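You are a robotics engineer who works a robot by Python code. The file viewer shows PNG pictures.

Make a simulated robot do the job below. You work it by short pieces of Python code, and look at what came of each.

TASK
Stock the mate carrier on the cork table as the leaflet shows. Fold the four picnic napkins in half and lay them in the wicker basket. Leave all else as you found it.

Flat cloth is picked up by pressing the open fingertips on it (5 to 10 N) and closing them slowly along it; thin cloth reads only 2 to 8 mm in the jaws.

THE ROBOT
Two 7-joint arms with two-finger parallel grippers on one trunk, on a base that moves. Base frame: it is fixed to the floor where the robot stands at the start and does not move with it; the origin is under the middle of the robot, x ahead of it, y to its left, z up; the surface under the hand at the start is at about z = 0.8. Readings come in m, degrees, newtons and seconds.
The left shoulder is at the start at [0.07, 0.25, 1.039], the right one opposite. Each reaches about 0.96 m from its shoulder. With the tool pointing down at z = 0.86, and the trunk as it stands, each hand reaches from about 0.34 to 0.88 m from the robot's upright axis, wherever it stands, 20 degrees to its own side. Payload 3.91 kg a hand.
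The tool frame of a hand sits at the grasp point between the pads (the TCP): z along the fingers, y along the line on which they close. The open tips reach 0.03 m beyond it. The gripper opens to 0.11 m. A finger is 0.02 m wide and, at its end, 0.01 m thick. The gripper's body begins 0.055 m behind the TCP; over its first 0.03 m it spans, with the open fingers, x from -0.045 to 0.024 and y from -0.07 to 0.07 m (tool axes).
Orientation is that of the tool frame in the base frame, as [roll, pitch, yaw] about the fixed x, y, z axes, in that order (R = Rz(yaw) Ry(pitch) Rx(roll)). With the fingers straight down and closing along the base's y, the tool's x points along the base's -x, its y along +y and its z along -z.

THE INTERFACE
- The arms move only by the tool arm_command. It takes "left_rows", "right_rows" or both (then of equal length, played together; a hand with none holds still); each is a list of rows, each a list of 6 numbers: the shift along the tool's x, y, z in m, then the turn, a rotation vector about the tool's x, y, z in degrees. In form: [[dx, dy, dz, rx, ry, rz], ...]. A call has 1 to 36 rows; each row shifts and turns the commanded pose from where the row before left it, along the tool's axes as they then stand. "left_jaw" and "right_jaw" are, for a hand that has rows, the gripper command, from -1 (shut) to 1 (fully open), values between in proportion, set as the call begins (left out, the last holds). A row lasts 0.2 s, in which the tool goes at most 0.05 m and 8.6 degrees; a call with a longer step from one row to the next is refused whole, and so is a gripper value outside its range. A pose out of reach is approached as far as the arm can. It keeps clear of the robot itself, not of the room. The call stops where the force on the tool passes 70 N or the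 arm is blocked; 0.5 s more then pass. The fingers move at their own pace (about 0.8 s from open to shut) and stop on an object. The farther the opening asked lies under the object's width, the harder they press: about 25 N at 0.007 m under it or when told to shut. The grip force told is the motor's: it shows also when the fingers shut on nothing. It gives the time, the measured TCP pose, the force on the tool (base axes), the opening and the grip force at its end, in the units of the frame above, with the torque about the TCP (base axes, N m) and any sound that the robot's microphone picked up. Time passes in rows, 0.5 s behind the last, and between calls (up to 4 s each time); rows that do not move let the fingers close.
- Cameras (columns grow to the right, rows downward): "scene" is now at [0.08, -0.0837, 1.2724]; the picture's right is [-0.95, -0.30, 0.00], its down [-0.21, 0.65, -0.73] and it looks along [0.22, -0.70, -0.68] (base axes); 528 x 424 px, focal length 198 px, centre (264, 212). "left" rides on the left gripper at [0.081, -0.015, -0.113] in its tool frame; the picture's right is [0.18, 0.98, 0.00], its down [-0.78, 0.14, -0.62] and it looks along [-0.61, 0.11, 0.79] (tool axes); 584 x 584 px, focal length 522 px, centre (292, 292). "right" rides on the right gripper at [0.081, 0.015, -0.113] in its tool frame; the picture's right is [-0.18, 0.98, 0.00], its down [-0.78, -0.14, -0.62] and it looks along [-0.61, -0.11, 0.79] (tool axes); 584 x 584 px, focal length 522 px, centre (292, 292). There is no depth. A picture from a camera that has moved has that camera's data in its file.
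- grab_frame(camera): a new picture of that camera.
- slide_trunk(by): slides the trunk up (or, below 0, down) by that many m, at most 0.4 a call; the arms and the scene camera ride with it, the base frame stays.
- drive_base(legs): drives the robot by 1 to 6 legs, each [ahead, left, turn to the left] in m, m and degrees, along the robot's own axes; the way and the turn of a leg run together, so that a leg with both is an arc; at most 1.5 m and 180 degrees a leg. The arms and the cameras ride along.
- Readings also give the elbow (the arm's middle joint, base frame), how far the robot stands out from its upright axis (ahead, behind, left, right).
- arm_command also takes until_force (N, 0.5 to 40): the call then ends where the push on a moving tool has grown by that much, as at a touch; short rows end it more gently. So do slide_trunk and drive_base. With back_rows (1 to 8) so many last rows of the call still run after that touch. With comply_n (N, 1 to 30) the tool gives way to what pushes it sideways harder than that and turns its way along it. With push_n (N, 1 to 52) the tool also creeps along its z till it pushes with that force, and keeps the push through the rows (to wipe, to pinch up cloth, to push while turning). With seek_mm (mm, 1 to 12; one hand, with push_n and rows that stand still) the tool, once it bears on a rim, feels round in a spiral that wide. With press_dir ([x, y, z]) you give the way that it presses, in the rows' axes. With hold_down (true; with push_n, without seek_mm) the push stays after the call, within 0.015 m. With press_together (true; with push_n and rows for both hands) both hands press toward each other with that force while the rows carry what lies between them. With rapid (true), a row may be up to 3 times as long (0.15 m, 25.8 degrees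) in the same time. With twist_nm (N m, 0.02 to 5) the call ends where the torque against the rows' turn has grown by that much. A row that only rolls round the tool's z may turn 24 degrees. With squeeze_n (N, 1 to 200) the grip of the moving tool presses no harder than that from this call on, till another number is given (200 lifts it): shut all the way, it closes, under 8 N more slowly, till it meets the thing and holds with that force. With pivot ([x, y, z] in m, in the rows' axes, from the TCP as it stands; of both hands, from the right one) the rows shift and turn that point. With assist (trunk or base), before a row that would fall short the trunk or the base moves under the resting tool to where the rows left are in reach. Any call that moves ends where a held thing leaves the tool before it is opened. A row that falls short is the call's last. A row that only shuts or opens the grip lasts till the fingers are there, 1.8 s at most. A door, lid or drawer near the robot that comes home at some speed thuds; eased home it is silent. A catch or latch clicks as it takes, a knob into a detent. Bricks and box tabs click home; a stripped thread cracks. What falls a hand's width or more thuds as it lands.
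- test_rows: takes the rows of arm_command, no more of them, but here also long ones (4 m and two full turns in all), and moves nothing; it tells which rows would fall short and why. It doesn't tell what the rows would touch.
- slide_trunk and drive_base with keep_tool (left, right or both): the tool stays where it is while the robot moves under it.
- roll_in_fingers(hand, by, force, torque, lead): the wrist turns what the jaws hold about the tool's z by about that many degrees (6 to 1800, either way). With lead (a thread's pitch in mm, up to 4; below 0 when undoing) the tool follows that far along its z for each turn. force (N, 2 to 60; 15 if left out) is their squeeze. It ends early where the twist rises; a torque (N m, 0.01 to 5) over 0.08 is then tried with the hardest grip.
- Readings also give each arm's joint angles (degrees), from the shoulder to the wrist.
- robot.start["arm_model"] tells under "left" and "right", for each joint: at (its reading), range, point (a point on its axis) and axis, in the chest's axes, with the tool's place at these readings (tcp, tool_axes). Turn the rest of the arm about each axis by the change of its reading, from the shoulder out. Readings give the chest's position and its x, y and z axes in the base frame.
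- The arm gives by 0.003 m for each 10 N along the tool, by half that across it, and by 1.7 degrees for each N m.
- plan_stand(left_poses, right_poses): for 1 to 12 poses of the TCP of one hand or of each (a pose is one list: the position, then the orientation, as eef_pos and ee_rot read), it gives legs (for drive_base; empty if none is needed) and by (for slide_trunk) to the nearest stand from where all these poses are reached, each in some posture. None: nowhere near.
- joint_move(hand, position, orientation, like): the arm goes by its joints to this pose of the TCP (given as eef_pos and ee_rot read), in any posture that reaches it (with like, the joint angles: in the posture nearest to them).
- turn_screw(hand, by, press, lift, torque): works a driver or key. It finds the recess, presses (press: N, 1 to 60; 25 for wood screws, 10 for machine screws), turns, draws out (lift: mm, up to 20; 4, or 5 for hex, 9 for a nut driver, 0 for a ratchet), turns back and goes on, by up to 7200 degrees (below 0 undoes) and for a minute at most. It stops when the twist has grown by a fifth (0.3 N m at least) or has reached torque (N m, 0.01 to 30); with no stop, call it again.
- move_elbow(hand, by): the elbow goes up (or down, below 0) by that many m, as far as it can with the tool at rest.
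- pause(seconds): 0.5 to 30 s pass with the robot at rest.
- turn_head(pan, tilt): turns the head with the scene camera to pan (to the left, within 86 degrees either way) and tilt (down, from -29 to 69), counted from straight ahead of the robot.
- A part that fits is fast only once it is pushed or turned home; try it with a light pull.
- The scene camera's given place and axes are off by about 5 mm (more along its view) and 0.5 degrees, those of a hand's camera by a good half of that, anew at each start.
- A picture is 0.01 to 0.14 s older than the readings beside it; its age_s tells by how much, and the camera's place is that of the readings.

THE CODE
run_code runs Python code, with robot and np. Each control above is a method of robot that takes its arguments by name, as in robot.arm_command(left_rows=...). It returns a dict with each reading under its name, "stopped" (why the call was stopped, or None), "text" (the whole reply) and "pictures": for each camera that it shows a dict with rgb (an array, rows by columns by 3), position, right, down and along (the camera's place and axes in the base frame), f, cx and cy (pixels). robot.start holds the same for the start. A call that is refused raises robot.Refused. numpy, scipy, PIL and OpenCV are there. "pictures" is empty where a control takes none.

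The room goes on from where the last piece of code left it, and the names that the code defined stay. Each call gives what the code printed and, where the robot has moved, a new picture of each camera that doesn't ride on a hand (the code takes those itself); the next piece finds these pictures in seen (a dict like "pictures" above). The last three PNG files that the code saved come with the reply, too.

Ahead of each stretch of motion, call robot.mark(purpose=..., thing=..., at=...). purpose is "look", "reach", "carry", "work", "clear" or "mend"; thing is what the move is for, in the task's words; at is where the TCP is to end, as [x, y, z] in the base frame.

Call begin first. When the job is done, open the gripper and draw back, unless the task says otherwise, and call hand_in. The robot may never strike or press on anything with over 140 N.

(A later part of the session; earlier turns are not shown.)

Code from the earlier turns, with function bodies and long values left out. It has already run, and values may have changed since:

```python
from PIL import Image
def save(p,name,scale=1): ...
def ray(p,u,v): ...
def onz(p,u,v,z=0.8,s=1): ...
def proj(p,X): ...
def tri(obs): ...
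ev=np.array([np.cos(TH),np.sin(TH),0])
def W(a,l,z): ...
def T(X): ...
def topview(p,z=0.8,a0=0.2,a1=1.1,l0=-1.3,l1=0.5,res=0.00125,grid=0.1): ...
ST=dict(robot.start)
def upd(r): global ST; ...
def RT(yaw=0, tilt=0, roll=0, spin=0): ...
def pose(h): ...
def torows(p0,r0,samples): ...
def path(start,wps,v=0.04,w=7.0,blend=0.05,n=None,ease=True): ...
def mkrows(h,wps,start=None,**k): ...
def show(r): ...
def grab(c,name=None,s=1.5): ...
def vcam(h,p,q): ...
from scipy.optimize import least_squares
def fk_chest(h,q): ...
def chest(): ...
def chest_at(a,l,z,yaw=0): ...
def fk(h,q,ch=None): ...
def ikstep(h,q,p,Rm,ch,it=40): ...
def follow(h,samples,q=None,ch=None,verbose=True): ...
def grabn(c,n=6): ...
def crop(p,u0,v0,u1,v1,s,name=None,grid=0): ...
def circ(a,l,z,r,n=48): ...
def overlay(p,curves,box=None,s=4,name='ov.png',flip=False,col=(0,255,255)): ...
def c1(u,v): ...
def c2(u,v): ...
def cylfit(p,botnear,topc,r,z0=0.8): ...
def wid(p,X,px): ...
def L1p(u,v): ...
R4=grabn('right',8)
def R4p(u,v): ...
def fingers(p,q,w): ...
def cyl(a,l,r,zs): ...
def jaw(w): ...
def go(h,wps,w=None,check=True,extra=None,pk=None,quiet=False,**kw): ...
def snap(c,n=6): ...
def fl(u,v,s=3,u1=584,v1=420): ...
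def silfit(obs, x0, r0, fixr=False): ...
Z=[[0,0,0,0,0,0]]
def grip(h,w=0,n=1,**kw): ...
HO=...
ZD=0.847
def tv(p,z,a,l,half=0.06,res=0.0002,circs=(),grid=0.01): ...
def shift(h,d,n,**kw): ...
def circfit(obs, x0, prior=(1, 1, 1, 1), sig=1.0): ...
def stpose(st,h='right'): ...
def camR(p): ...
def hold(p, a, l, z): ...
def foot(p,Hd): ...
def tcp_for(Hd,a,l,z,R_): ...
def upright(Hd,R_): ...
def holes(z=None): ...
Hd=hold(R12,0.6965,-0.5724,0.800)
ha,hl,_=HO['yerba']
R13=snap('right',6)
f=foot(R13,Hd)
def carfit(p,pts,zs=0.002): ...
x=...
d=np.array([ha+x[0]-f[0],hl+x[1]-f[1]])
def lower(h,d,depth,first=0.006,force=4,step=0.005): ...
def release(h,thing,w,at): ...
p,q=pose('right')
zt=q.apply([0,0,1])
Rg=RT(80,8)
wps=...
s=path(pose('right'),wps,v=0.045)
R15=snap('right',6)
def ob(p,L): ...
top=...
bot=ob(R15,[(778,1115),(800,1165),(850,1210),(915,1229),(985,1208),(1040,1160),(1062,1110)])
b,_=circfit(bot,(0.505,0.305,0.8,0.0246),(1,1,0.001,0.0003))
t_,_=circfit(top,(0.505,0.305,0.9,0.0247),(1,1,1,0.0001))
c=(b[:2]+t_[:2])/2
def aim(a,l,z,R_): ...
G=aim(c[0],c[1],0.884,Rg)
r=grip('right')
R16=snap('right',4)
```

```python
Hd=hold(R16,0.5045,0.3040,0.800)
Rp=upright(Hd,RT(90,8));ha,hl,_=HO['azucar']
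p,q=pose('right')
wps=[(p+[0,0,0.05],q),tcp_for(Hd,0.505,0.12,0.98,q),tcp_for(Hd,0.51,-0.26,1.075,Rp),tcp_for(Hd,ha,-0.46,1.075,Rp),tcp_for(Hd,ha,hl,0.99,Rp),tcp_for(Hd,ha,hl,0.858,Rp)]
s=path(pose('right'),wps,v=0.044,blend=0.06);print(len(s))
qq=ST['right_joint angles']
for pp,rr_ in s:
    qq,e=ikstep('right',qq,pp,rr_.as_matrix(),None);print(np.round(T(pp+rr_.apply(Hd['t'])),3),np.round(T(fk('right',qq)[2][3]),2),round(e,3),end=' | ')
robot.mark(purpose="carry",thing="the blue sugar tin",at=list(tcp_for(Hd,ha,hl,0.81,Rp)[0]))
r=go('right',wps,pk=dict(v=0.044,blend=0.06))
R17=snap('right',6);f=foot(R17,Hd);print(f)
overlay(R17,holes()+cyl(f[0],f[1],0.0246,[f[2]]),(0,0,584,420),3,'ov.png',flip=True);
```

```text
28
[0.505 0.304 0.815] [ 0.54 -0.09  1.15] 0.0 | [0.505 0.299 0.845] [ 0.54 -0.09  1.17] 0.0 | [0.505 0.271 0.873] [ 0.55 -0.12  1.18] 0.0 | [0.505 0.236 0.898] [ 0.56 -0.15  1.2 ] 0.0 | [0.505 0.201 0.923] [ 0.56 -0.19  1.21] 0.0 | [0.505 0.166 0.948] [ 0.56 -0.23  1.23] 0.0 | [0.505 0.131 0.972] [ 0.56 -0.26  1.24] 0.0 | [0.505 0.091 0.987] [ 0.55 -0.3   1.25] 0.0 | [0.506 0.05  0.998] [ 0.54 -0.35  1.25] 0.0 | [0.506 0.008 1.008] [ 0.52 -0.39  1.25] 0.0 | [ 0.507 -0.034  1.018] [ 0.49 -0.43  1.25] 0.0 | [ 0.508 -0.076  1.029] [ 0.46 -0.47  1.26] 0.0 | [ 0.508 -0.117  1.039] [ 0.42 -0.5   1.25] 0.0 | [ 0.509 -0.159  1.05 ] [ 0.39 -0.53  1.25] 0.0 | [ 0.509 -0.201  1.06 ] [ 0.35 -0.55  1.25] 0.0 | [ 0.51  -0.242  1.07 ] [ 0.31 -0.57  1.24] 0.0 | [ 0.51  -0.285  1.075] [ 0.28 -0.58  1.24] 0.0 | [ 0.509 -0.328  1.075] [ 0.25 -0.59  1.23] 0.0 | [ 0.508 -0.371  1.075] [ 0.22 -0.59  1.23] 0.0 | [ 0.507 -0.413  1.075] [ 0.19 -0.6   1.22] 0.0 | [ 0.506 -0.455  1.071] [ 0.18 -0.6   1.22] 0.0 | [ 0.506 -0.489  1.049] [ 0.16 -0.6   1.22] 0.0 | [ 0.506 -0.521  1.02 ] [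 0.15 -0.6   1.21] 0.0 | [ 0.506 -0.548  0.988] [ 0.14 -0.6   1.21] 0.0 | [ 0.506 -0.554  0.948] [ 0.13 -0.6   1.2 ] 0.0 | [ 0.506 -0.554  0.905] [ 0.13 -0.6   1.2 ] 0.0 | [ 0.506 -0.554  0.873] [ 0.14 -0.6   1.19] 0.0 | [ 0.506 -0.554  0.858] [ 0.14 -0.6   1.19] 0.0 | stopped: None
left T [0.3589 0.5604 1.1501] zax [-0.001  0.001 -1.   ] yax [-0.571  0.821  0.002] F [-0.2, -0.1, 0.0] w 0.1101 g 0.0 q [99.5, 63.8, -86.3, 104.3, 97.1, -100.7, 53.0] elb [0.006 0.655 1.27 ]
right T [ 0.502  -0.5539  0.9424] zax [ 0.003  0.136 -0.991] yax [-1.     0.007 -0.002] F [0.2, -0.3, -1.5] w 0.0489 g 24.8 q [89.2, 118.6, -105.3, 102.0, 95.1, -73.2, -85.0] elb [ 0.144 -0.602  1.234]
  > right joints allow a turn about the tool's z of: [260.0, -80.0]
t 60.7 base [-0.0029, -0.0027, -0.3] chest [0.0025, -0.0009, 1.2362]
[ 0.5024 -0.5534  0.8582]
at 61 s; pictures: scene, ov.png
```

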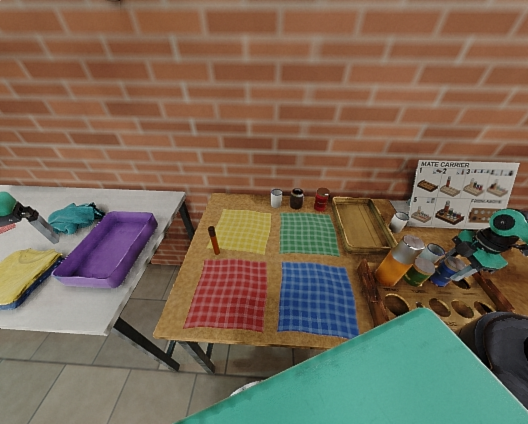

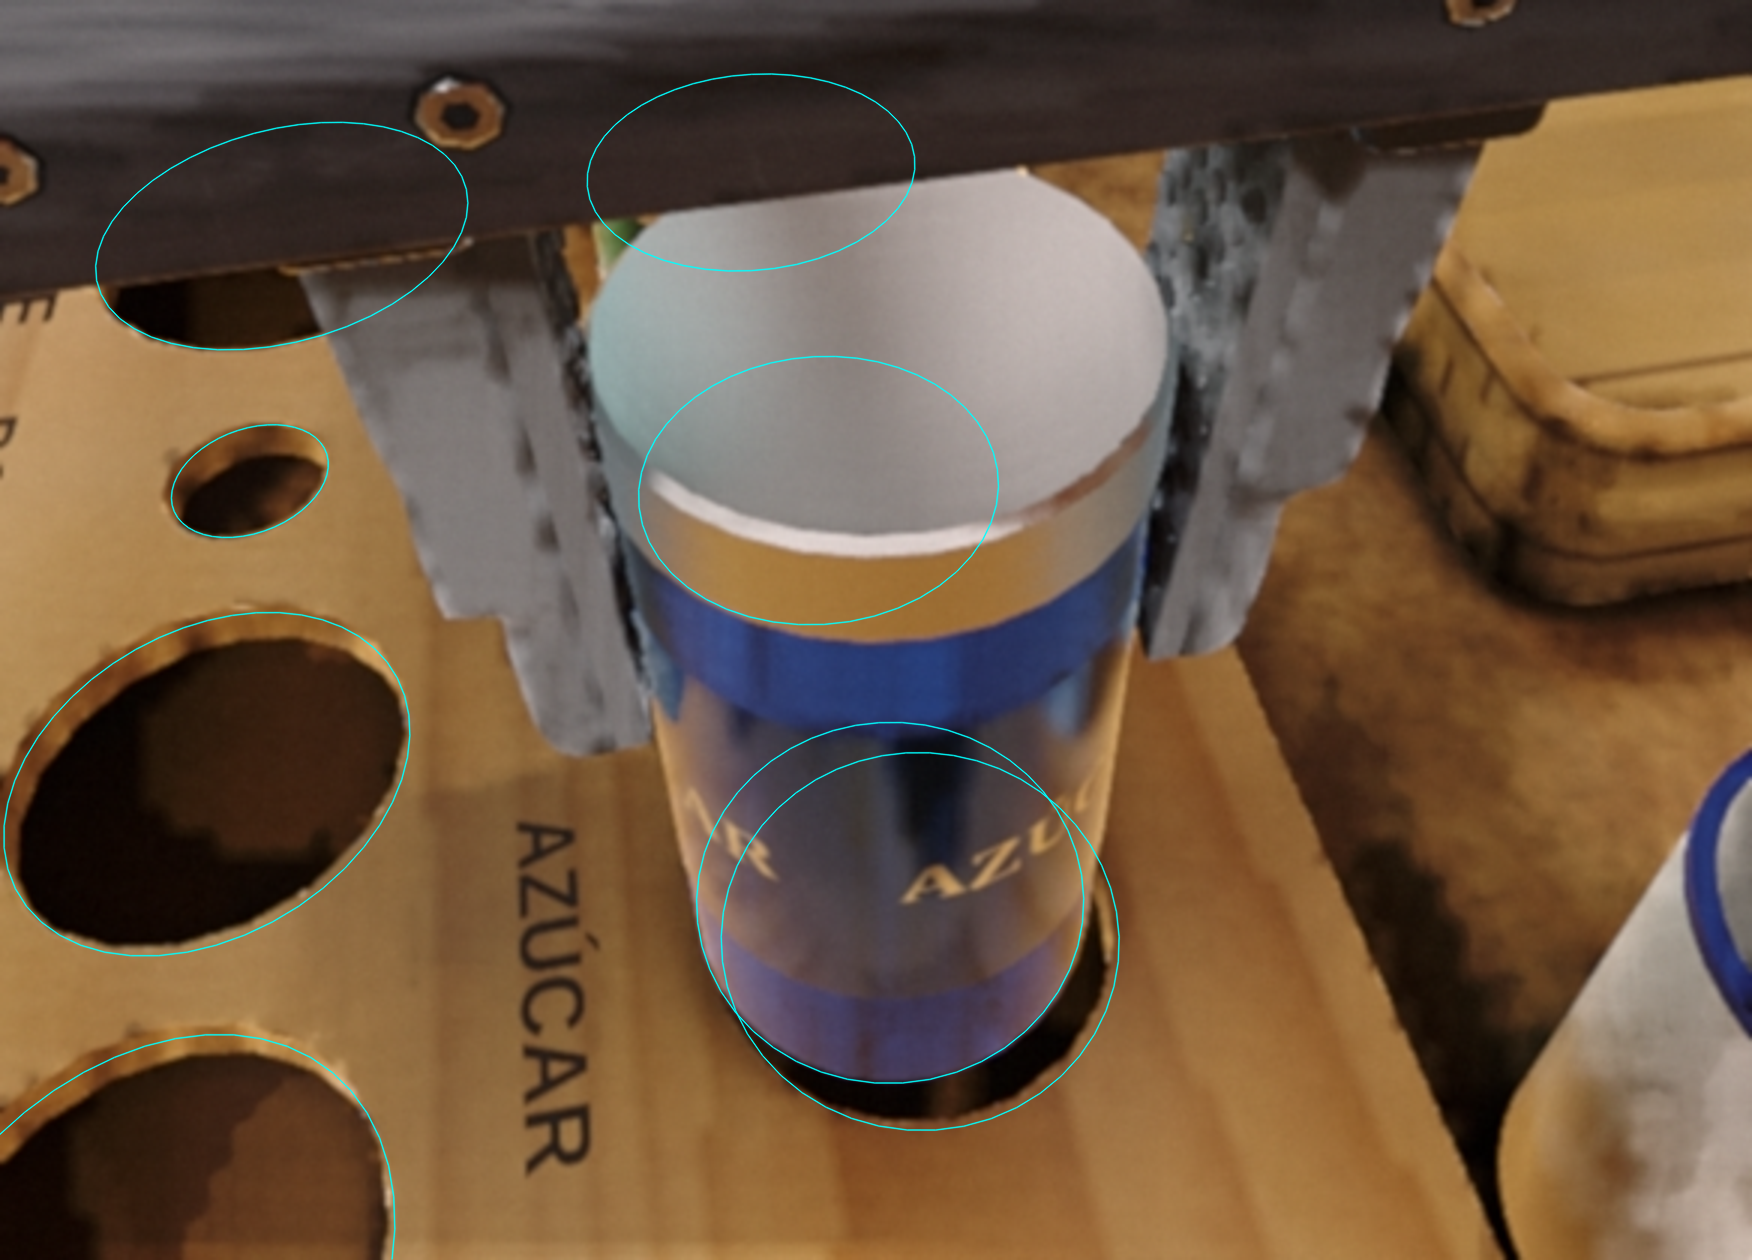

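```python
x=carfit(R17,dict(azucar=[(760,1045),(820,1097),(910,1119),(1000,1100),(1070,1045),(1108,975)],v1=[(20,900),(70,938),(140,947),(260,912),(350,840),(403,760),(380,650),(260,608),(120,660),(30,750)],v2=[(60,1075),(150,1035),(230,1027),(330,1060),(380,1150)],bomb=[(166,497),(210,536),(290,515),(327,465),(270,424),(200,445)]))
d=np.array([ha+x[0]-f[0],hl+x[1]-f[1]]);print(d)
if np.linalg.norm(d)<0.006:
    r=lower('right',d,0.054,first=0.003,force=3)
    R18=snap('right',3);print(foot(R18,Hd));Image.fromarray(R18['rgb'][419::-1,::-1]).resize((1168,840)).save('ov.png')
```

```text
carrier offset [-0.0008  0.0018 -0.001  -0.0001] rms mm 0.52
[0.003  0.0016]
stopped: stopped in row 4 (right hand): the force on the tool changed by as much as was asked; the commanded pose now lies on the row's line, as far along as the tool got
left T [0.3589 0.5604 1.1501] zax [-0.001  0.001 -1.   ] yax [-0.571  0.821  0.002] F [0.0, -0.2, 0.3] w 0.1101 g 0.0 q [99.4, 63.8, -86.3, 104.3, 97.1, -100.7, 53.0] elb [0.006 0.655 1.27 ]
right T [ 0.5046 -0.552   0.9357] zax [ 0.003  0.134 -0.991] yax [-1.     0.007 -0.002] F [-0.3, -1.1, -1.2] w 0.0489 g 24.7 q [88.9, 117.8, -106.2, 101.6, 95.0, -72.0, -84.7] elb [ 0.148 -0.603  1.234]
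  > right joints allow a turn about the tool's z of: [260.0, -80.0]
  > stopped in row 4 (right hand): the force on the tool changed by as much as was asked; the commanded pose now lies on the row's line, as far along as the tool got
t 62.0 base [-0.0029, -0.0027, -0.3] chest [0.0025, -0.0009, 1.2362]
torque [-0.05, 0.02, -0.01] went [ 0.0027  0.0019 -0.0067]
[ 0.5054 -0.5518  0.8515]
at 62 s; pictures: scene, ov.png
```

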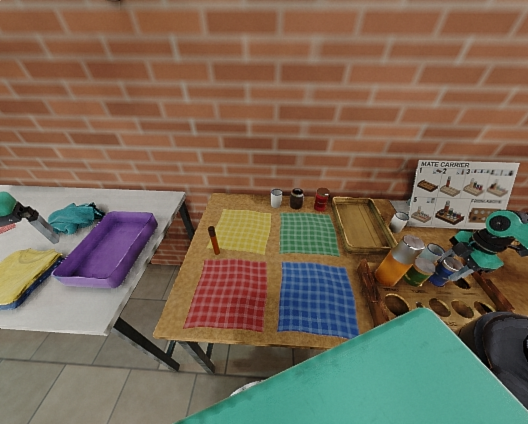

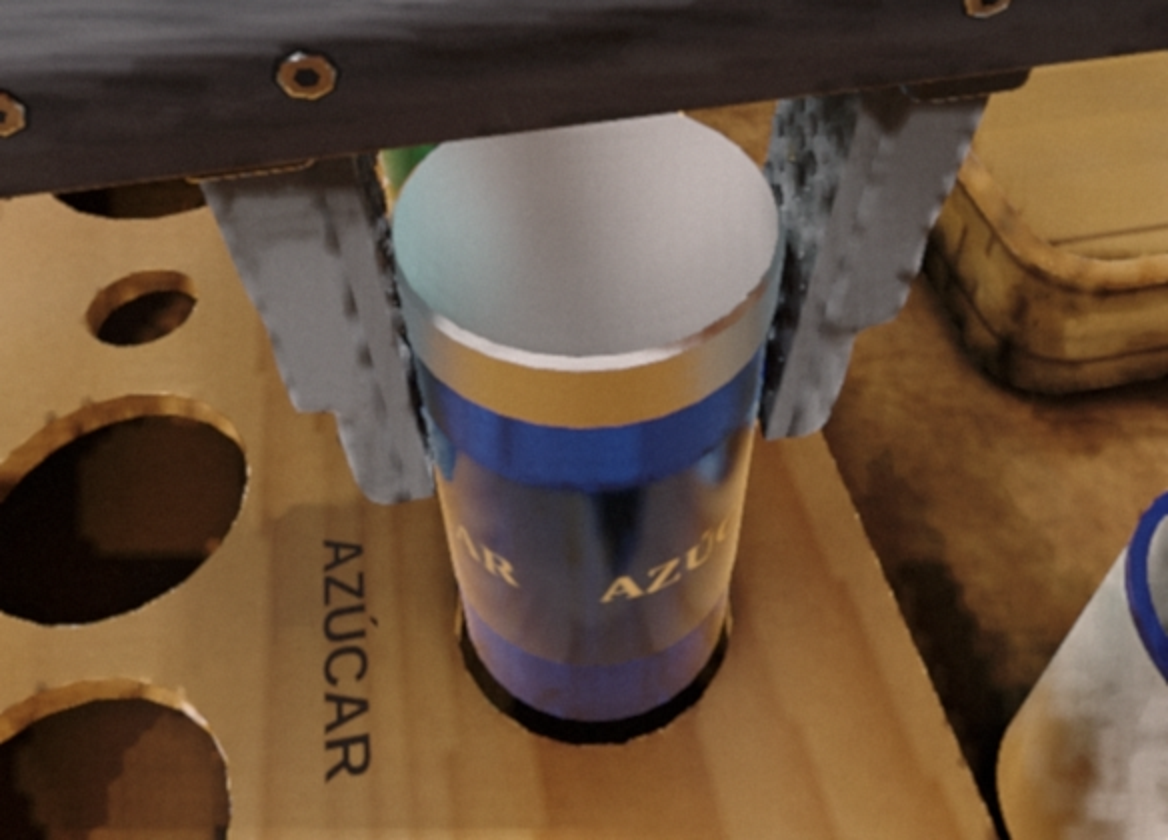

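```python
cR=T(R4['position']);k=(cR[2]-0.850)/(cR[2]-0.847)
H0=dict(termo=(0.5067,-0.383,0.0344),yerba=(0.5064,-0.4739,0.0304),azucar=(0.5069,-0.5552,0.0263),masitas=(0.5065,-0.6363,0.0303),mate=(0.4112,-0.3833,0.0366),bomb=(0.411,-0.4538,0.013),v1=(0.411,-0.5117,0.0283),v2=(0.411,-0.580,0.0283),v3=(0.411,-0.649,0.0283))
HO={n:(cR[0]+(v[0]-cR[0])*k,cR[1]+(v[1]-cR[1])*k,v[2]*k) for n,v in H0.items()};ZD=0.850
x13=carfit(R13,dict(yerba=[(690,1085),(730,1160),(800,1207),(890,1226),(980,1208),(1060,1150),(1100,1070)],bomb=[(110,1025),(150,950),(230,912),(290,940),(304,1000),(260,1070),(180,1101),(125,1075)],mate=[(18,690),(60,765),(165,799),(300,770),(400,690),(60,560),(180,485),(290,455)]),0.0003)
x=carfit(R17,dict(azucar=[(760,1045),(820,1097),(910,1119),(1000,1100),(1070,1045),(1108,975)],v1=[(20,900),(70,938),(140,947),(260,912),(350,840),(403,760),(380,650),(260,608),(120,660),(30,750)],v2=[(60,1075),(150,1035),(230,1027),(330,1060),(380,1150)],bomb=[(166,497),(210,536),(290,515),(327,465),(270,424),(200,445)]),0.0003)
for n in HO: HO[n]=(HO[n][0]+x[0],HO[n][1]+x[1],HO[n][2])
print(HO,foot(R18,Hd))
robot.mark(purpose="carry",thing="the blue sugar tin",at=list(tcp_for(Hd,HO['azucar'][0],HO['azucar'][1],0.81,Rp)[0]))
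r=lower('right',(-0.0002,-0.002),0.046,first=0.0,force=3)
R19=snap('right',3);print(foot(R19,Hd));Image.fromarray(R19['rgb'][419::-1,::-1]).resize((1168,840)).save('ov.png')
```

```text
carrier offset [-0.001  -0.001  -0.0004 -0.    ] rms mm 0.62
carrier offset [-0.0016 -0.0003 -0.0015 -0.0002] rms mm 0.57
{'termo': (np.float64(0.5053956888429649), np.float64(-0.3822950217528413), np.float64(0.03415854000935892)), 'yerba': (np.float64(0.5050977945986972), np.float64(-0.47255697776594374), np.float64(0.030186616752456714)), 'azucar': (np.float64(0.50559428500581), np.float64(-0.5532863179624808), np.float64(0.02611539541413196)), 'masitas': (np.float64(0.5051970926801197), np.float64(-0.6338170619961729), np.float64(0.03008731867103416)), 'mate': (np.float64(0.41056602108442486), np.float64(-0.38259291599710893), np.float64(0.03634309780065512)), 'bomb': (np.float64(0.41036742492157974), np.float64(-0.4525980634000102), np.float64(0.012908750584932148)), 'v1': (np.float64(0.41036742492157974), np.float64(-0.5100916525436695), np.float64(0.02810135704258306)), 'v2': (np.float64(0.41036742492157974), np.float64(-0.5779122421552745), np.float64(0.02810135704258306)), 'v3': (np.float64(0.41036742492157974), np.float64(-0.6464279183368374), np.float64(0.02810135704258306))} [ 0.5054 -0.5518  0.8515]
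stopped: stopped in row 11 (right hand): the force on the tool changed by as much as was asked; the commanded pose now lies on the row's line, as far along as the tool got
left T [0.3591 0.5602 1.1502] zax [-0.001  0.001 -1.   ] yax [-0.571  0.821  0.002] F [0.2, -0.1, 0.2] w 0.1101 g 0.1 q [99.5, 63.8, -86.3, 104.3, 97.1, -100.7, 53.0] elb [0.006 0.655 1.27 ]
right T [ 0.5048 -0.5546  0.8961] zax [ 0.003  0.137 -0.991] yax [-1.     0.007 -0.002] F [0.2, -0.2, -1.6] w 0.0489 g 25.4 q [88.1, 115.6, -111.9, 99.2, 95.4, -65.6, -85.9] elb [ 0.163 -0.603  1.234]
  > right joints allow a turn about the tool's z of: [260.0, -80.0]
  > stopped in row 11 (right hand): the force on the tool changed by as much as was asked; the commanded pose now lies on the row's line, as far along as the tool got
t 64.8 base [-0.0029, -0.0027, -0.3] chest [0.0026, -0.0011, 1.2361]
torque [0.01, 0.03, 0.01] went [ 0.0002 -0.0027 -0.0396]
[ 0.5053 -0.554   0.8121]
at 65 s; pictures: scene, ov.png
```

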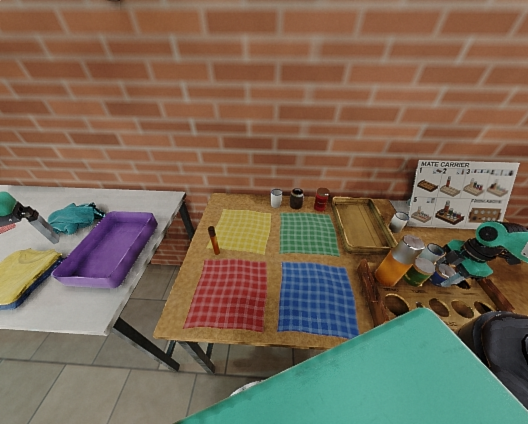

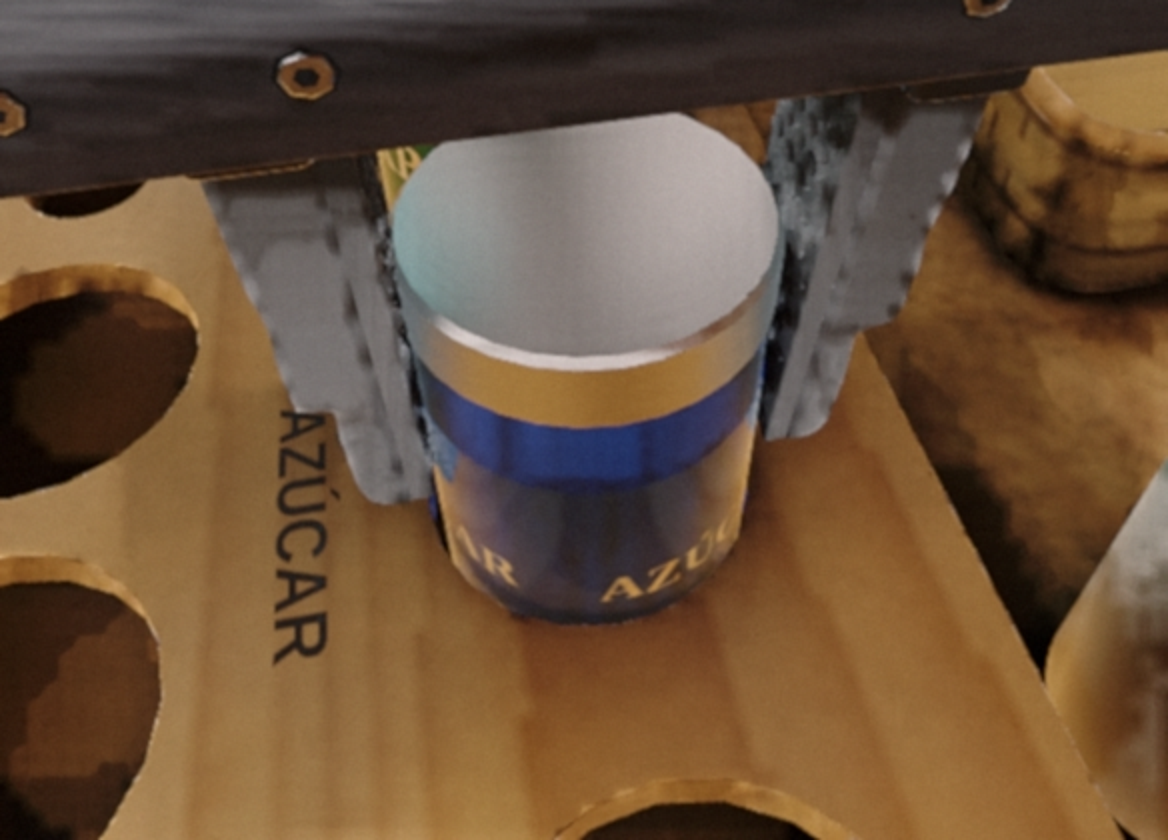

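```python
ZD=0.849
def release(h,thing,w,at,down=0.0):
    p,q=pose(h)
    if down>0:
        upd(robot.arm_command(**{h+'_rows':[[float(v) for v in q.inv().apply([0,0,-down])]+[0,0,0]]}))
    robot.mark(purpose="clear",thing=thing,at=[float(v) for v in at])
    r=upd(robot.arm_command(**{h+'_rows':Z,h+'_jaw':jaw(w)}));print('open',ST[h+'_gripper_width'],ST[h+'_wrist_force'],r['stopped'])
p,q=pose('right');zt=q.apply([0,0,1])
Rg=RT(3,11);G=W(0.920,-0.228,0.892)
wps=[(p-0.11*zt,q),(W(0.66,-0.52,1.04),RT(50,10)),(G-0.095*Rg.apply([0,0,1]),Rg)]
s=path(pose('right'),wps+[(G,Rg)],v=0.045);follow('right',s);t=robot.test_rows(right_rows=torows(p,q,s))['text'];print(len(s),t)
if 'every row' in t:
    release('right','the blue sugar tin',0.07,p-0.07*zt,down=0.0015)
    robot.mark(purpose="reach",thing="the red biscuit tin",at=list(G))
    r=go('right',wps,w=0.08,pk=dict(v=0.045))
    R20=snap('right',6)
    overlay(R20,cyl(0.920,-0.228,0.0287,[0.8,0.908]),(0,0,584,420),3,'ov.png',flip=True);
```

```text
right [ 77.  43. -93.  39.  90. -65.  16.] err 0.0 elbow [ 0.537 -0.324  1.17 ]
21 every row is in reach
open 0.0699 [0.0, -0.3, 0.2] None
stopped: None
left T [0.3582 0.5607 1.1501] zax [-0.  0. -1.] yax [-0.571  0.821  0.   ] F [0.5, -0.5, 0.2] w 0.1101 g 0.1 q [99.9, 64.1, -86.6, 104.8, 97.3, -100.6, 53.2] elb [0.003 0.655 1.271]
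right T [ 0.9    -0.2275  0.9852] zax [ 0.194  0.008 -0.981] yax [-0.057  0.998 -0.003] F [0.1, -0.1, 0.5] w 0.0801 g 0.1 q [85.4, 52.0, -91.9, 55.7, 85.9, -73.5, 24.5] elb [ 0.521 -0.379  1.215]
  > right joints allow a turn about the tool's z of: [140.0, -190.0]
t 70.4 base [-0.0029, -0.0027, -0.3] chest [0.0047, -0.0002, 1.2359]
at 70 s; pictures: scene, ov.png
```

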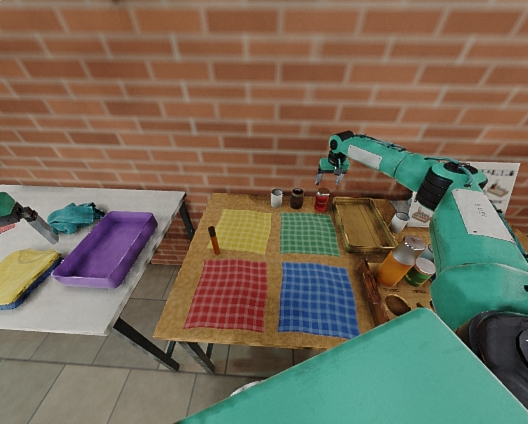

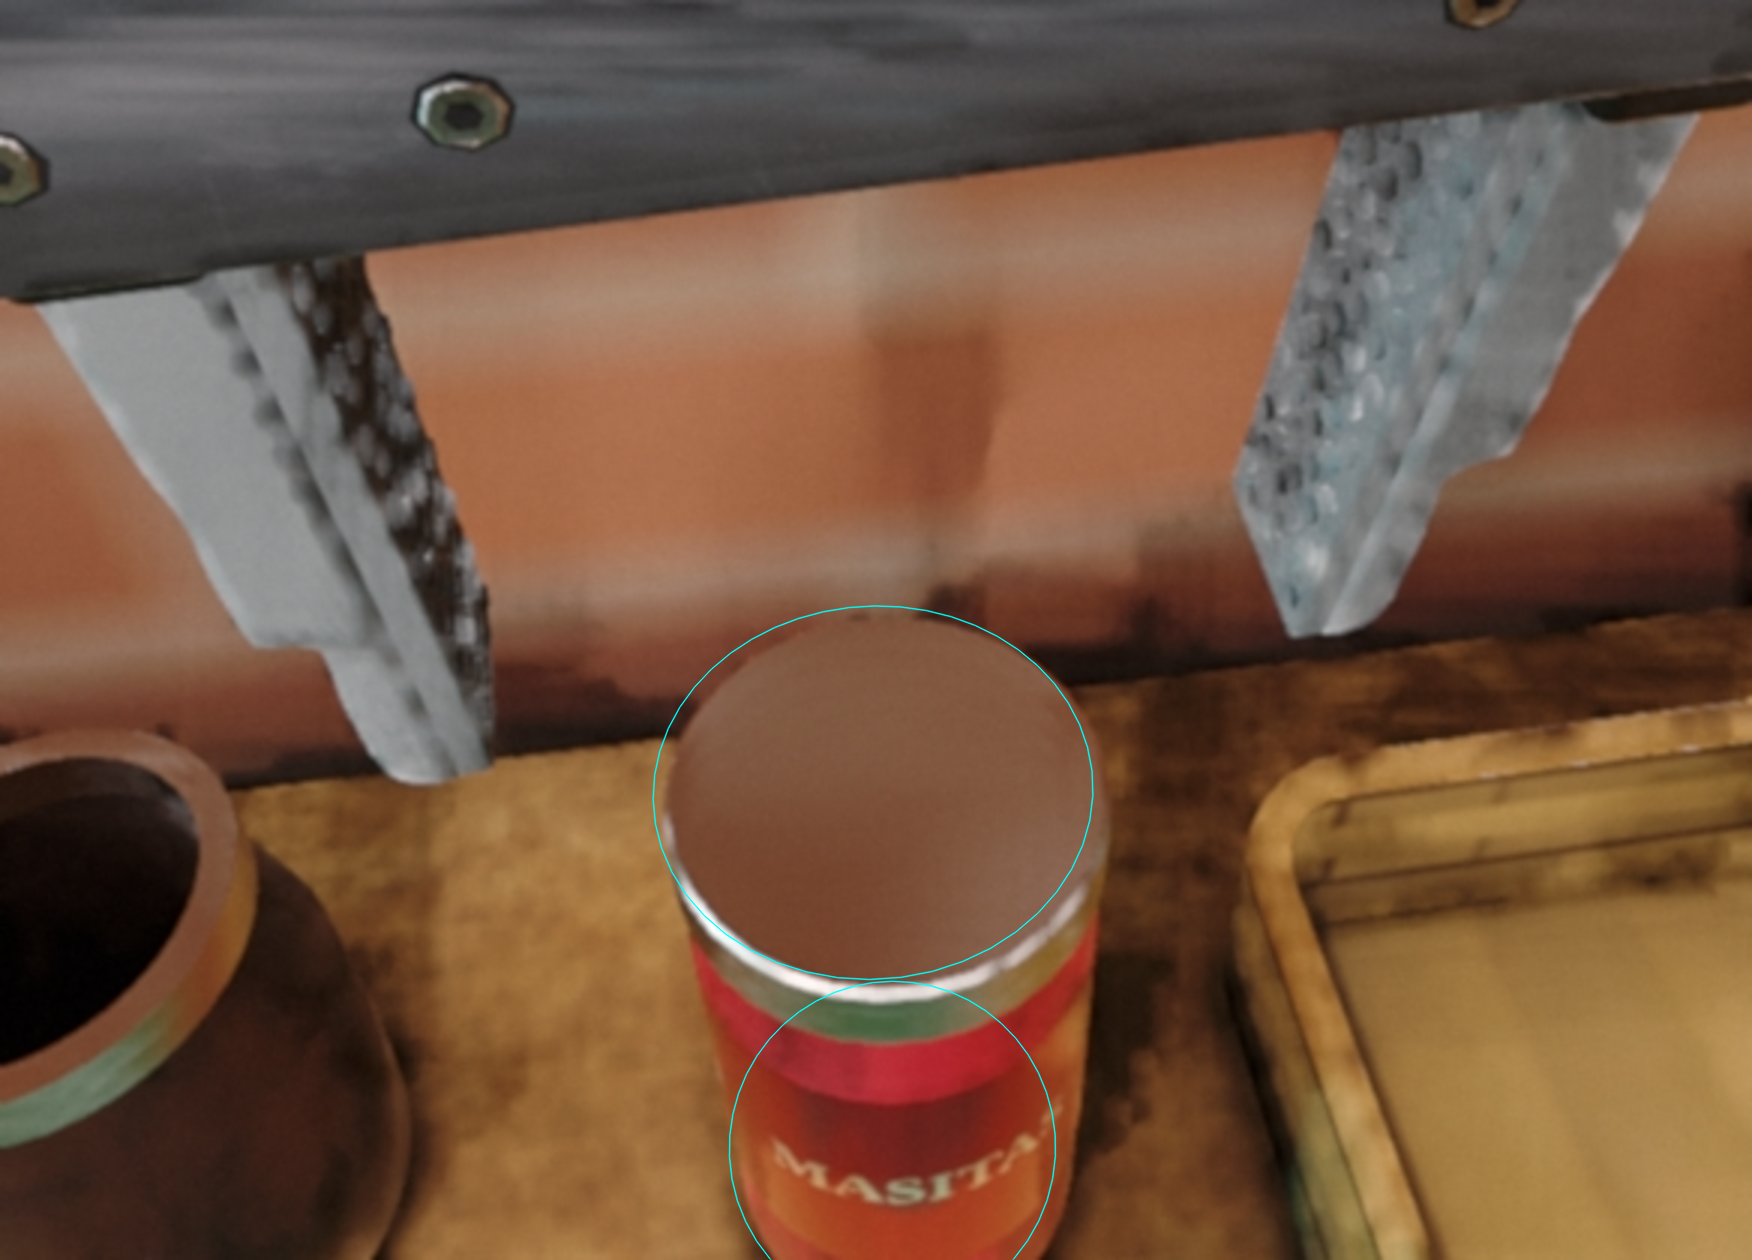

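```python
top=ob(R20,[(664,820),(685,720),(770,645),(880,616),(1000,640),(1075,705),(1108,810),(1085,905),(1000,978),(890,1002),(780,975),(695,910)])
t_,e=circfit(top,(0.918,-0.23,0.908,0.0287),(1,1,1,0.0001));print(t_,e)
sil=ob(R20,[(692,950),(722,1090),(745,1200),(1098,940),(1085,1080),(1068,1200)]);print(silfit(sil,t_[:2],0.0286,True))
G=aim(t_[0],t_[1],0.893,Rg);print(T(G))
robot.mark(purpose="reach",thing="the red biscuit tin",at=list(G))
r=go('right',[(G,Rg)],pk=dict(v=0.03),quiet=True);print(r['stopped'],ST['right_wrist_force'],T(pose('right')[0]))
r=grip('right');print(ST['right_ft_torque'])
R21=snap('right',4)
overlay(R21,cyl(t_[0],t_[1],0.0286,[t_[2],0.8]),(0,0,584,420),3,'ov.png',flip=True);
```

```text
[ 0.9159 -0.2294  0.9102  0.0287] 0.9
(array([ 0.916 , -0.2299]), array([ 0.1 , -0.03, -0.07, -0.27,  0.31, -0.05]))
[ 0.9159 -0.2284  0.893 ]
None [0.3, 0.0, 0.1] [ 0.9168 -0.228   0.8927]
stopped: None
left T [0.3586 0.5608 1.1499] zax [-0.  0. -1.] yax [-0.571  0.821  0.   ] F [0.1, -0.4, 0.0] w 0.1101 g 0.0 q [99.9, 64.1, -86.7, 104.8, 97.2, -100.5, 53.2] elb [0.003 0.654 1.271]
right T [ 0.9162 -0.2276  0.8929] zax [ 0.187  0.013 -0.982] yax [-0.05   0.999  0.003] F [0.4, -0.1, 0.3] w 0.0576 g 24.8 q [77.3, 45.5, -91.9, 43.1, 88.5, -65.4, 18.9] elb [ 0.533 -0.339  1.172]
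  > right joints allow a turn about the tool's z of: [150.0, -190.0]
t 73.2 base [-0.0029, -0.0027, -0.3] chest [0.0052, -0.0002, 1.2368]
[0.01, 0.07, 0.0]
at 73 s; pictures: scene, ov.png
```

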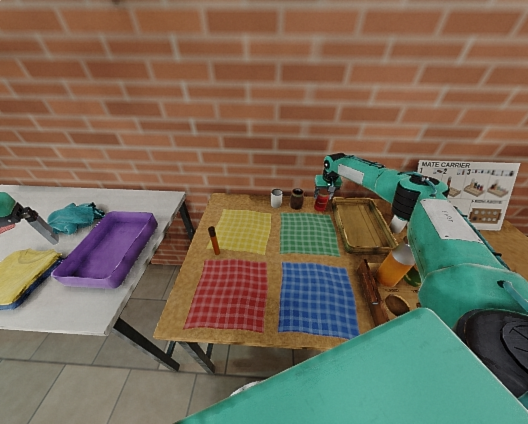

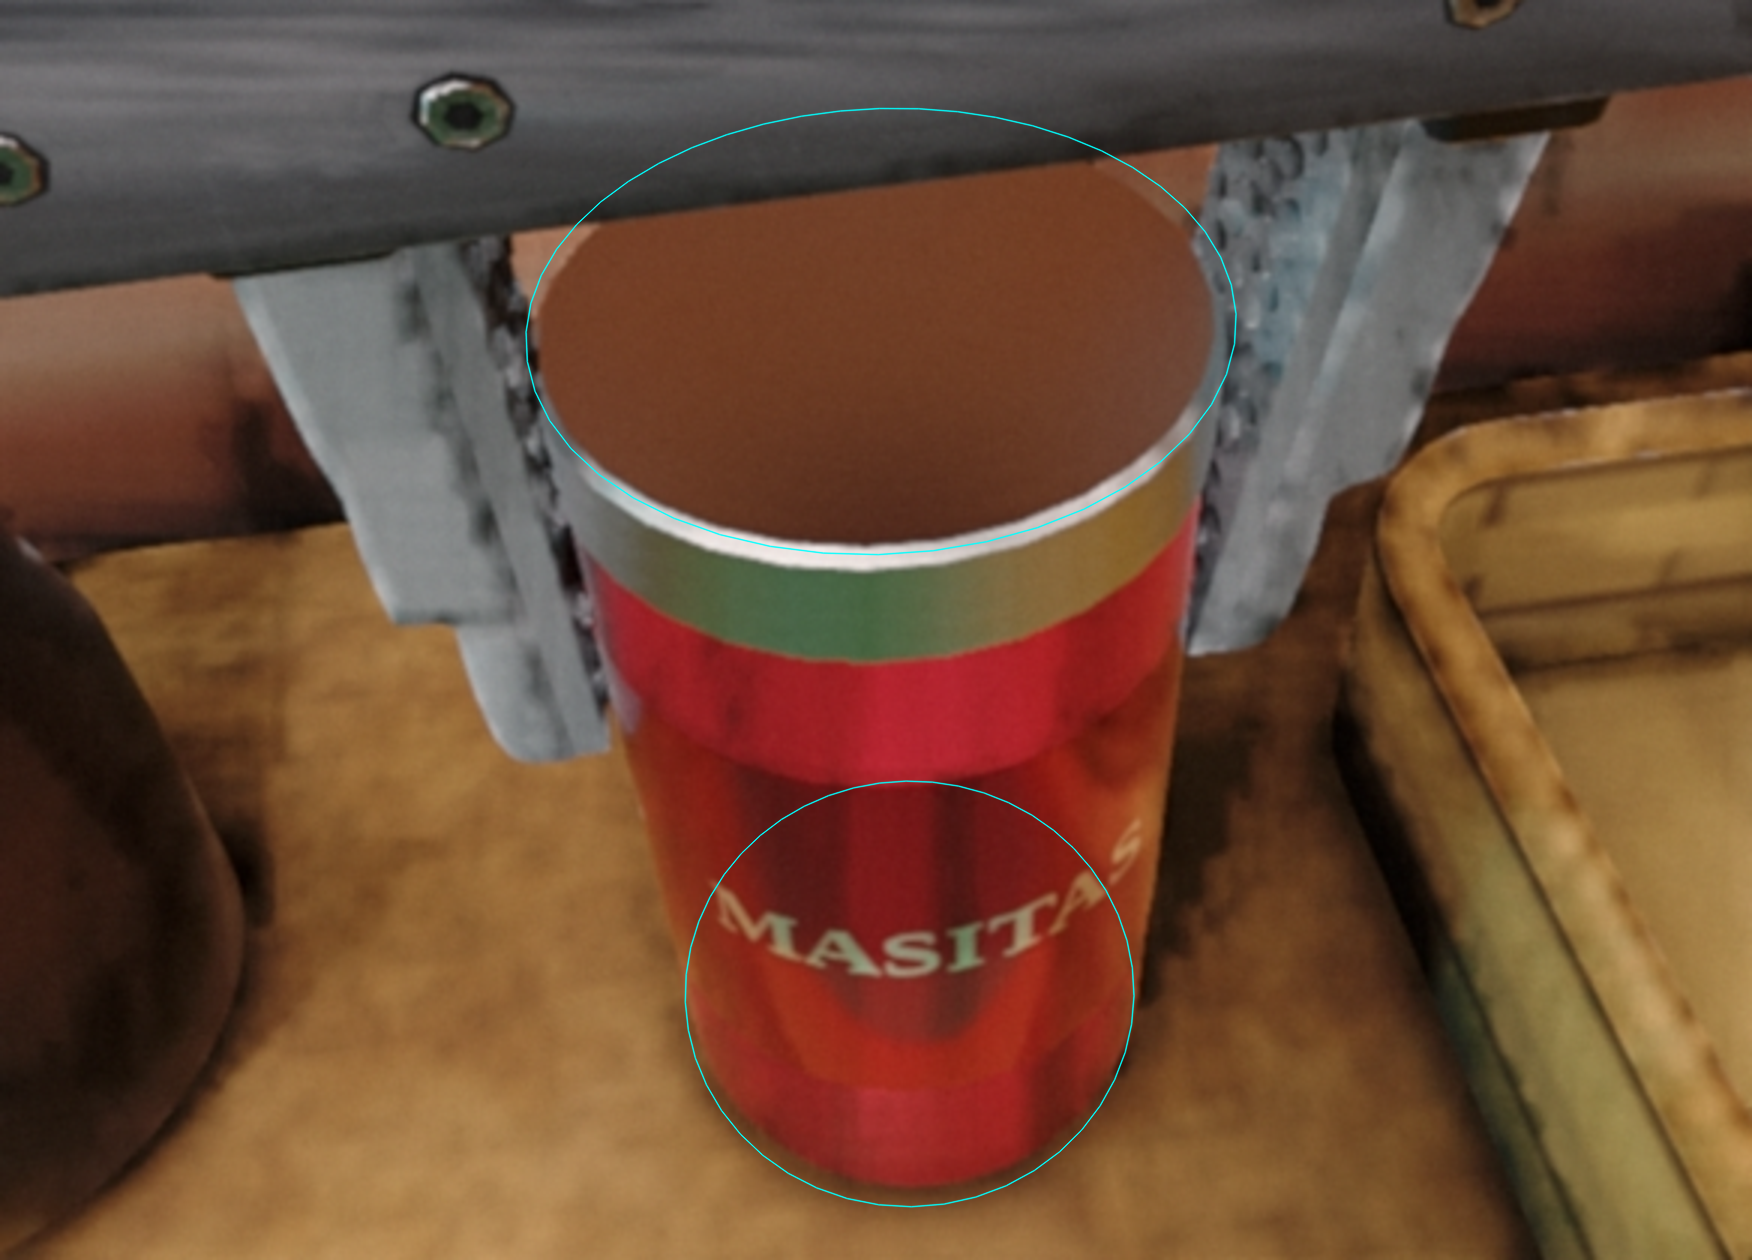

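```python
bot=ob(R21,[(692,1010),(715,1085),(760,1140),(830,1177),(910,1190),(990,1177),(1060,1135),(1115,1070),(1135,1000)])
b,e=circfit(bot,(0.917,-0.2295,0.80,0.0287),(1,1,0.001,0.0002));print(b,e)
Hd=hold(R21,*b[:3])
Rp=upright(Hd,RT(80,11));ha,hl,_=HO['masitas']
p,q=pose('right')
wps=[(p+[0,0,0.07]-0.01*ev,q),tcp_for(Hd,0.78,-0.42,0.94,RT(35,11)),tcp_for(Hd,0.60,-0.615,0.945,RT(70,11)),tcp_for(Hd,ha,hl,0.925,Rp),tcp_for(Hd,ha,hl,0.860,Rp)]
s=path(pose('right'),wps,v=0.042,blend=0.05);print(len(s));follow('right',s)
robot.mark(purpose="carry",thing="the red biscuit tin",at=list(tcp_for(Hd,ha,hl,0.81,Rp)[0]))
r=go('right',wps,pk=dict(v=0.042,blend=0.05))
R22=snap('right',6);f=foot(R22,Hd);print(f)
overlay(R22,holes()+cyl(f[0],f[1],b[3],[f[2]]),(0,0,584,420),3,'ov.png',flip=True);
```

```text
[ 0.9177 -0.2298  0.8001  0.0287] 0.55
20
right [  88.  118. -104.   88.  103.  -74.  -91.] err 0.0001 elbow [ 0.147 -0.601  1.239]
stopped: None
left T [0.3591 0.56   1.1502] zax [-0.001  0.001 -1.   ] yax [-0.571  0.821  0.002] F [0.1, -0.2, 0.2] w 0.1101 g 0.1 q [99.4, 63.8, -86.3, 104.3, 97.0, -100.7, 53.0] elb [0.006 0.655 1.27 ]
right T [ 0.503  -0.6363  0.9512] zax [ 0.03   0.189 -0.982] yax [-0.985  0.173  0.003] F [0.2, -0.2, -1.0] w 0.0573 g 25.0 q [89.1, 118.6, -104.3, 87.7, 102.4, -75.0, -90.9] elb [ 0.144 -0.603  1.235]
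  > right joints allow a turn about the tool's z of: [270.0, -80.0]
t 77.6 base [-0.0029, -0.0027, -0.3] chest [0.0025, -0.001, 1.2366]
[ 0.5046 -0.6364  0.8582]
at 78 s; pictures: scene, ov.png
```

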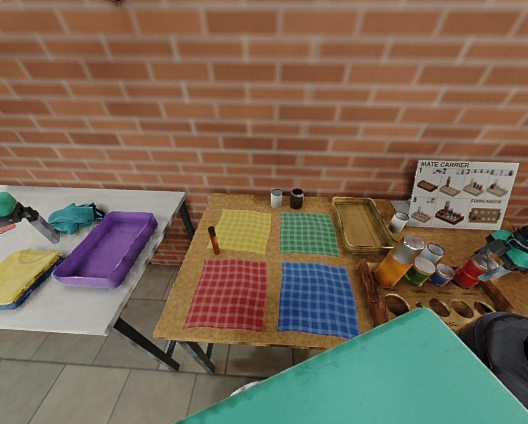

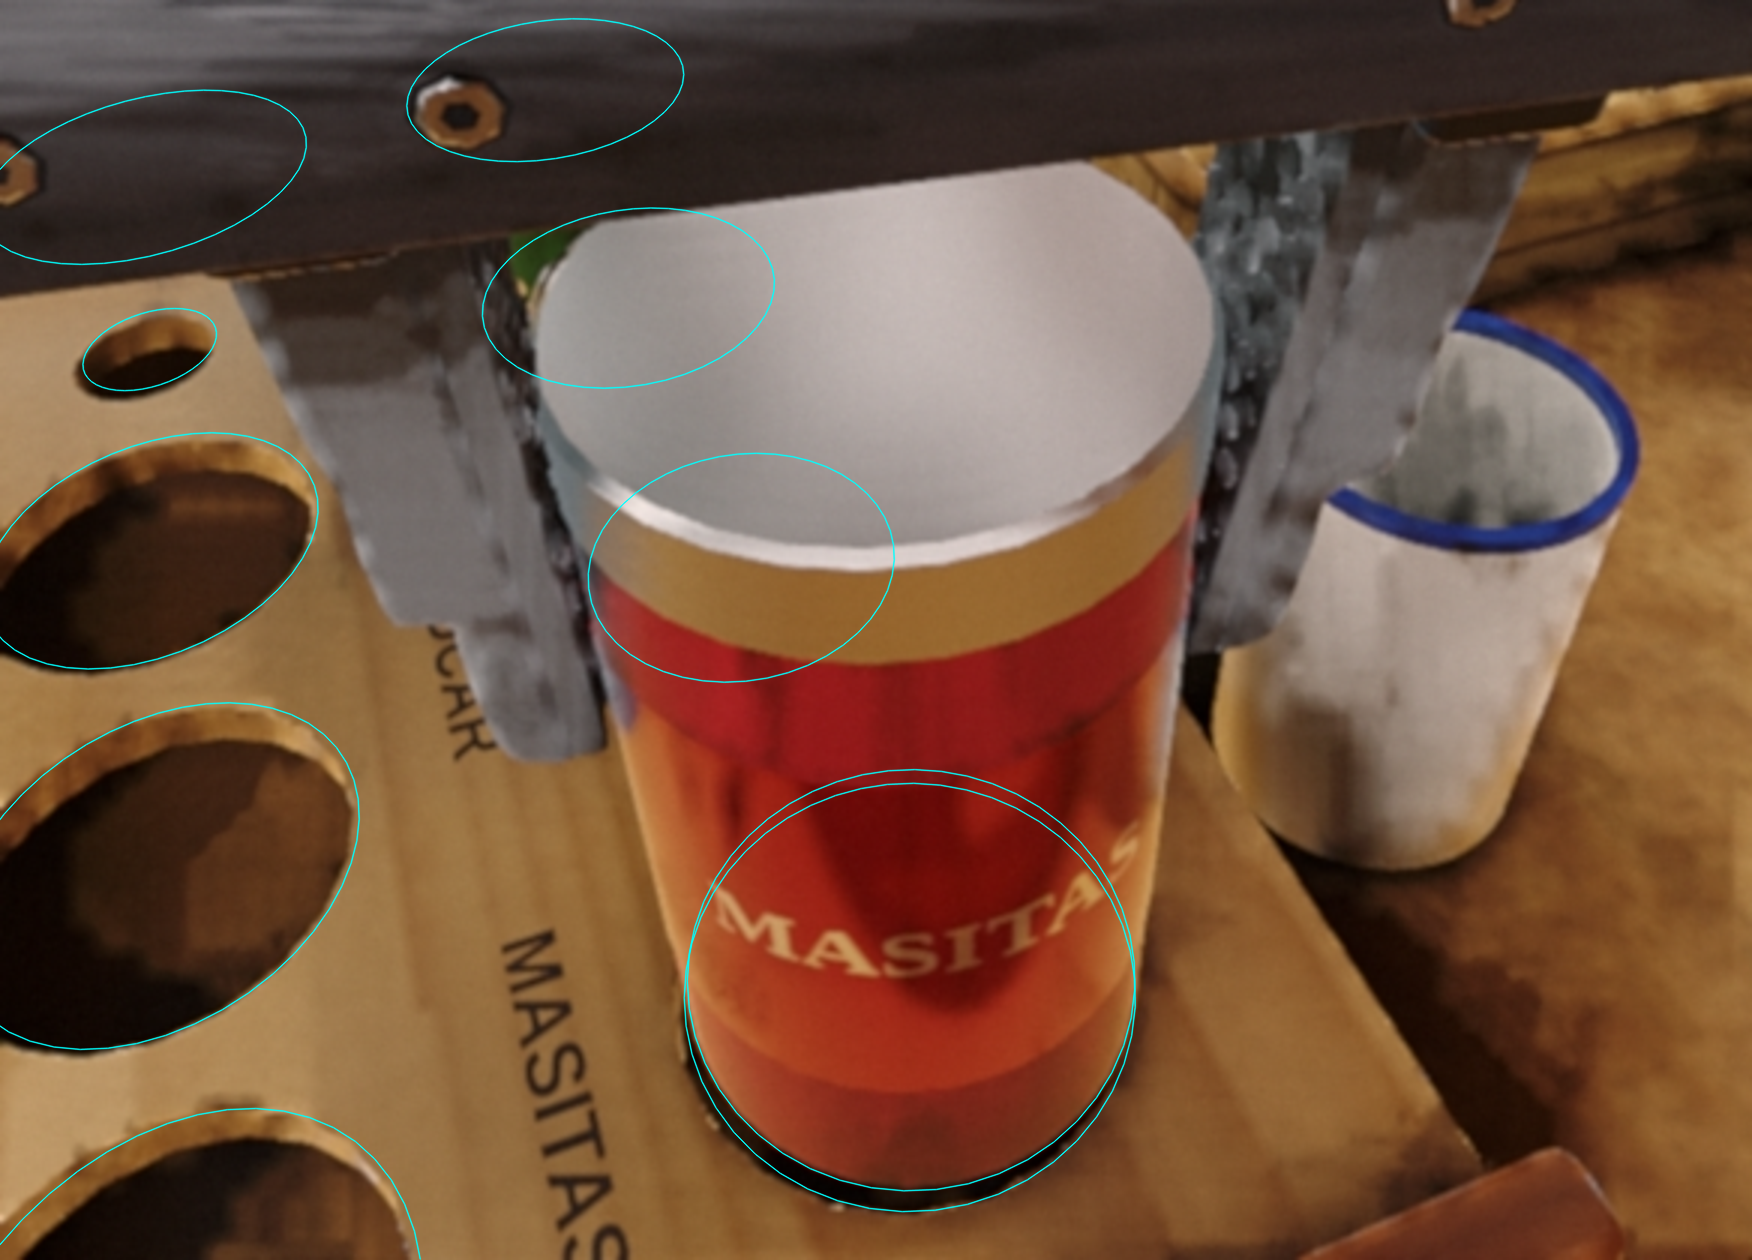

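```python
x=carfit(R22,dict(masitas=[(682,1050),(712,1125),(770,1178),(840,1207),(910,1212),(1000,1190),(1080,1130),(1122,1060)],v2=[(80,1052),(200,1022),(300,935),(354,820),(320,735),(220,706),(100,740)],v1=[(90,673),(200,645),(290,580),(314,510),(210,439),(100,460)],v3=[(100,1165),(240,1110),(350,1150),(410,1230)]),0.0005)
d=np.array([ha+x[0]-f[0],hl+x[1]-f[1]-0.0004]);print(d)
if np.linalg.norm(d)<0.006:
    r=lower('right',d,0.054,first=0.003,force=3)
    R23=snap('right',3);print(foot(R23,Hd));Image.fromarray(R23['rgb'][419::-1,::-1]).resize((1168,840)).save('ov.png')
```

```text
carrier offset [-0.001   0.0003 -0.0008 -0.    ] rms mm 0.45
[-0.0004  0.0024]
stopped: stopped in row 12 (right hand): the force on the tool changed by as much as was asked; the commanded pose now lies on the row's line, as far along as the tool got
left T [0.3591 0.5601 1.1502] zax [-0.001  0.001 -1.   ] yax [-0.571  0.821  0.002] F [0.2, 0.2, 0.3] w 0.1101 g 0.1 q [99.4, 63.8, -86.3, 104.3, 97.0, -100.7, 53.0] elb [0.006 0.655 1.27 ]
right T [ 0.5025 -0.6343  0.9045] zax [ 0.03   0.189 -0.982] yax [-0.985  0.173  0.003] F [-0.1, -0.3, -1.1] w 0.0573 g 24.8 q [90.9, 116.7, -112.2, 85.9, 103.0, -68.8, -92.2] elb [ 0.156 -0.603  1.227]
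  > right joints allow a turn about the tool's z of: [270.0, -80.0]
  > stopped in row 12 (right hand): the force on the tool changed by as much as was asked; the commanded pose now lies on the row's line, as far along as the tool got
t 80.6 base [-0.0029, -0.0027, -0.3] chest [0.0025, -0.001, 1.2367]
torque [0.04, 0.0, 0.0] went [-0.0005  0.002  -0.0467]
[ 0.5042 -0.6346  0.8118]
at 81 s; pictures: scene, ov.png
```

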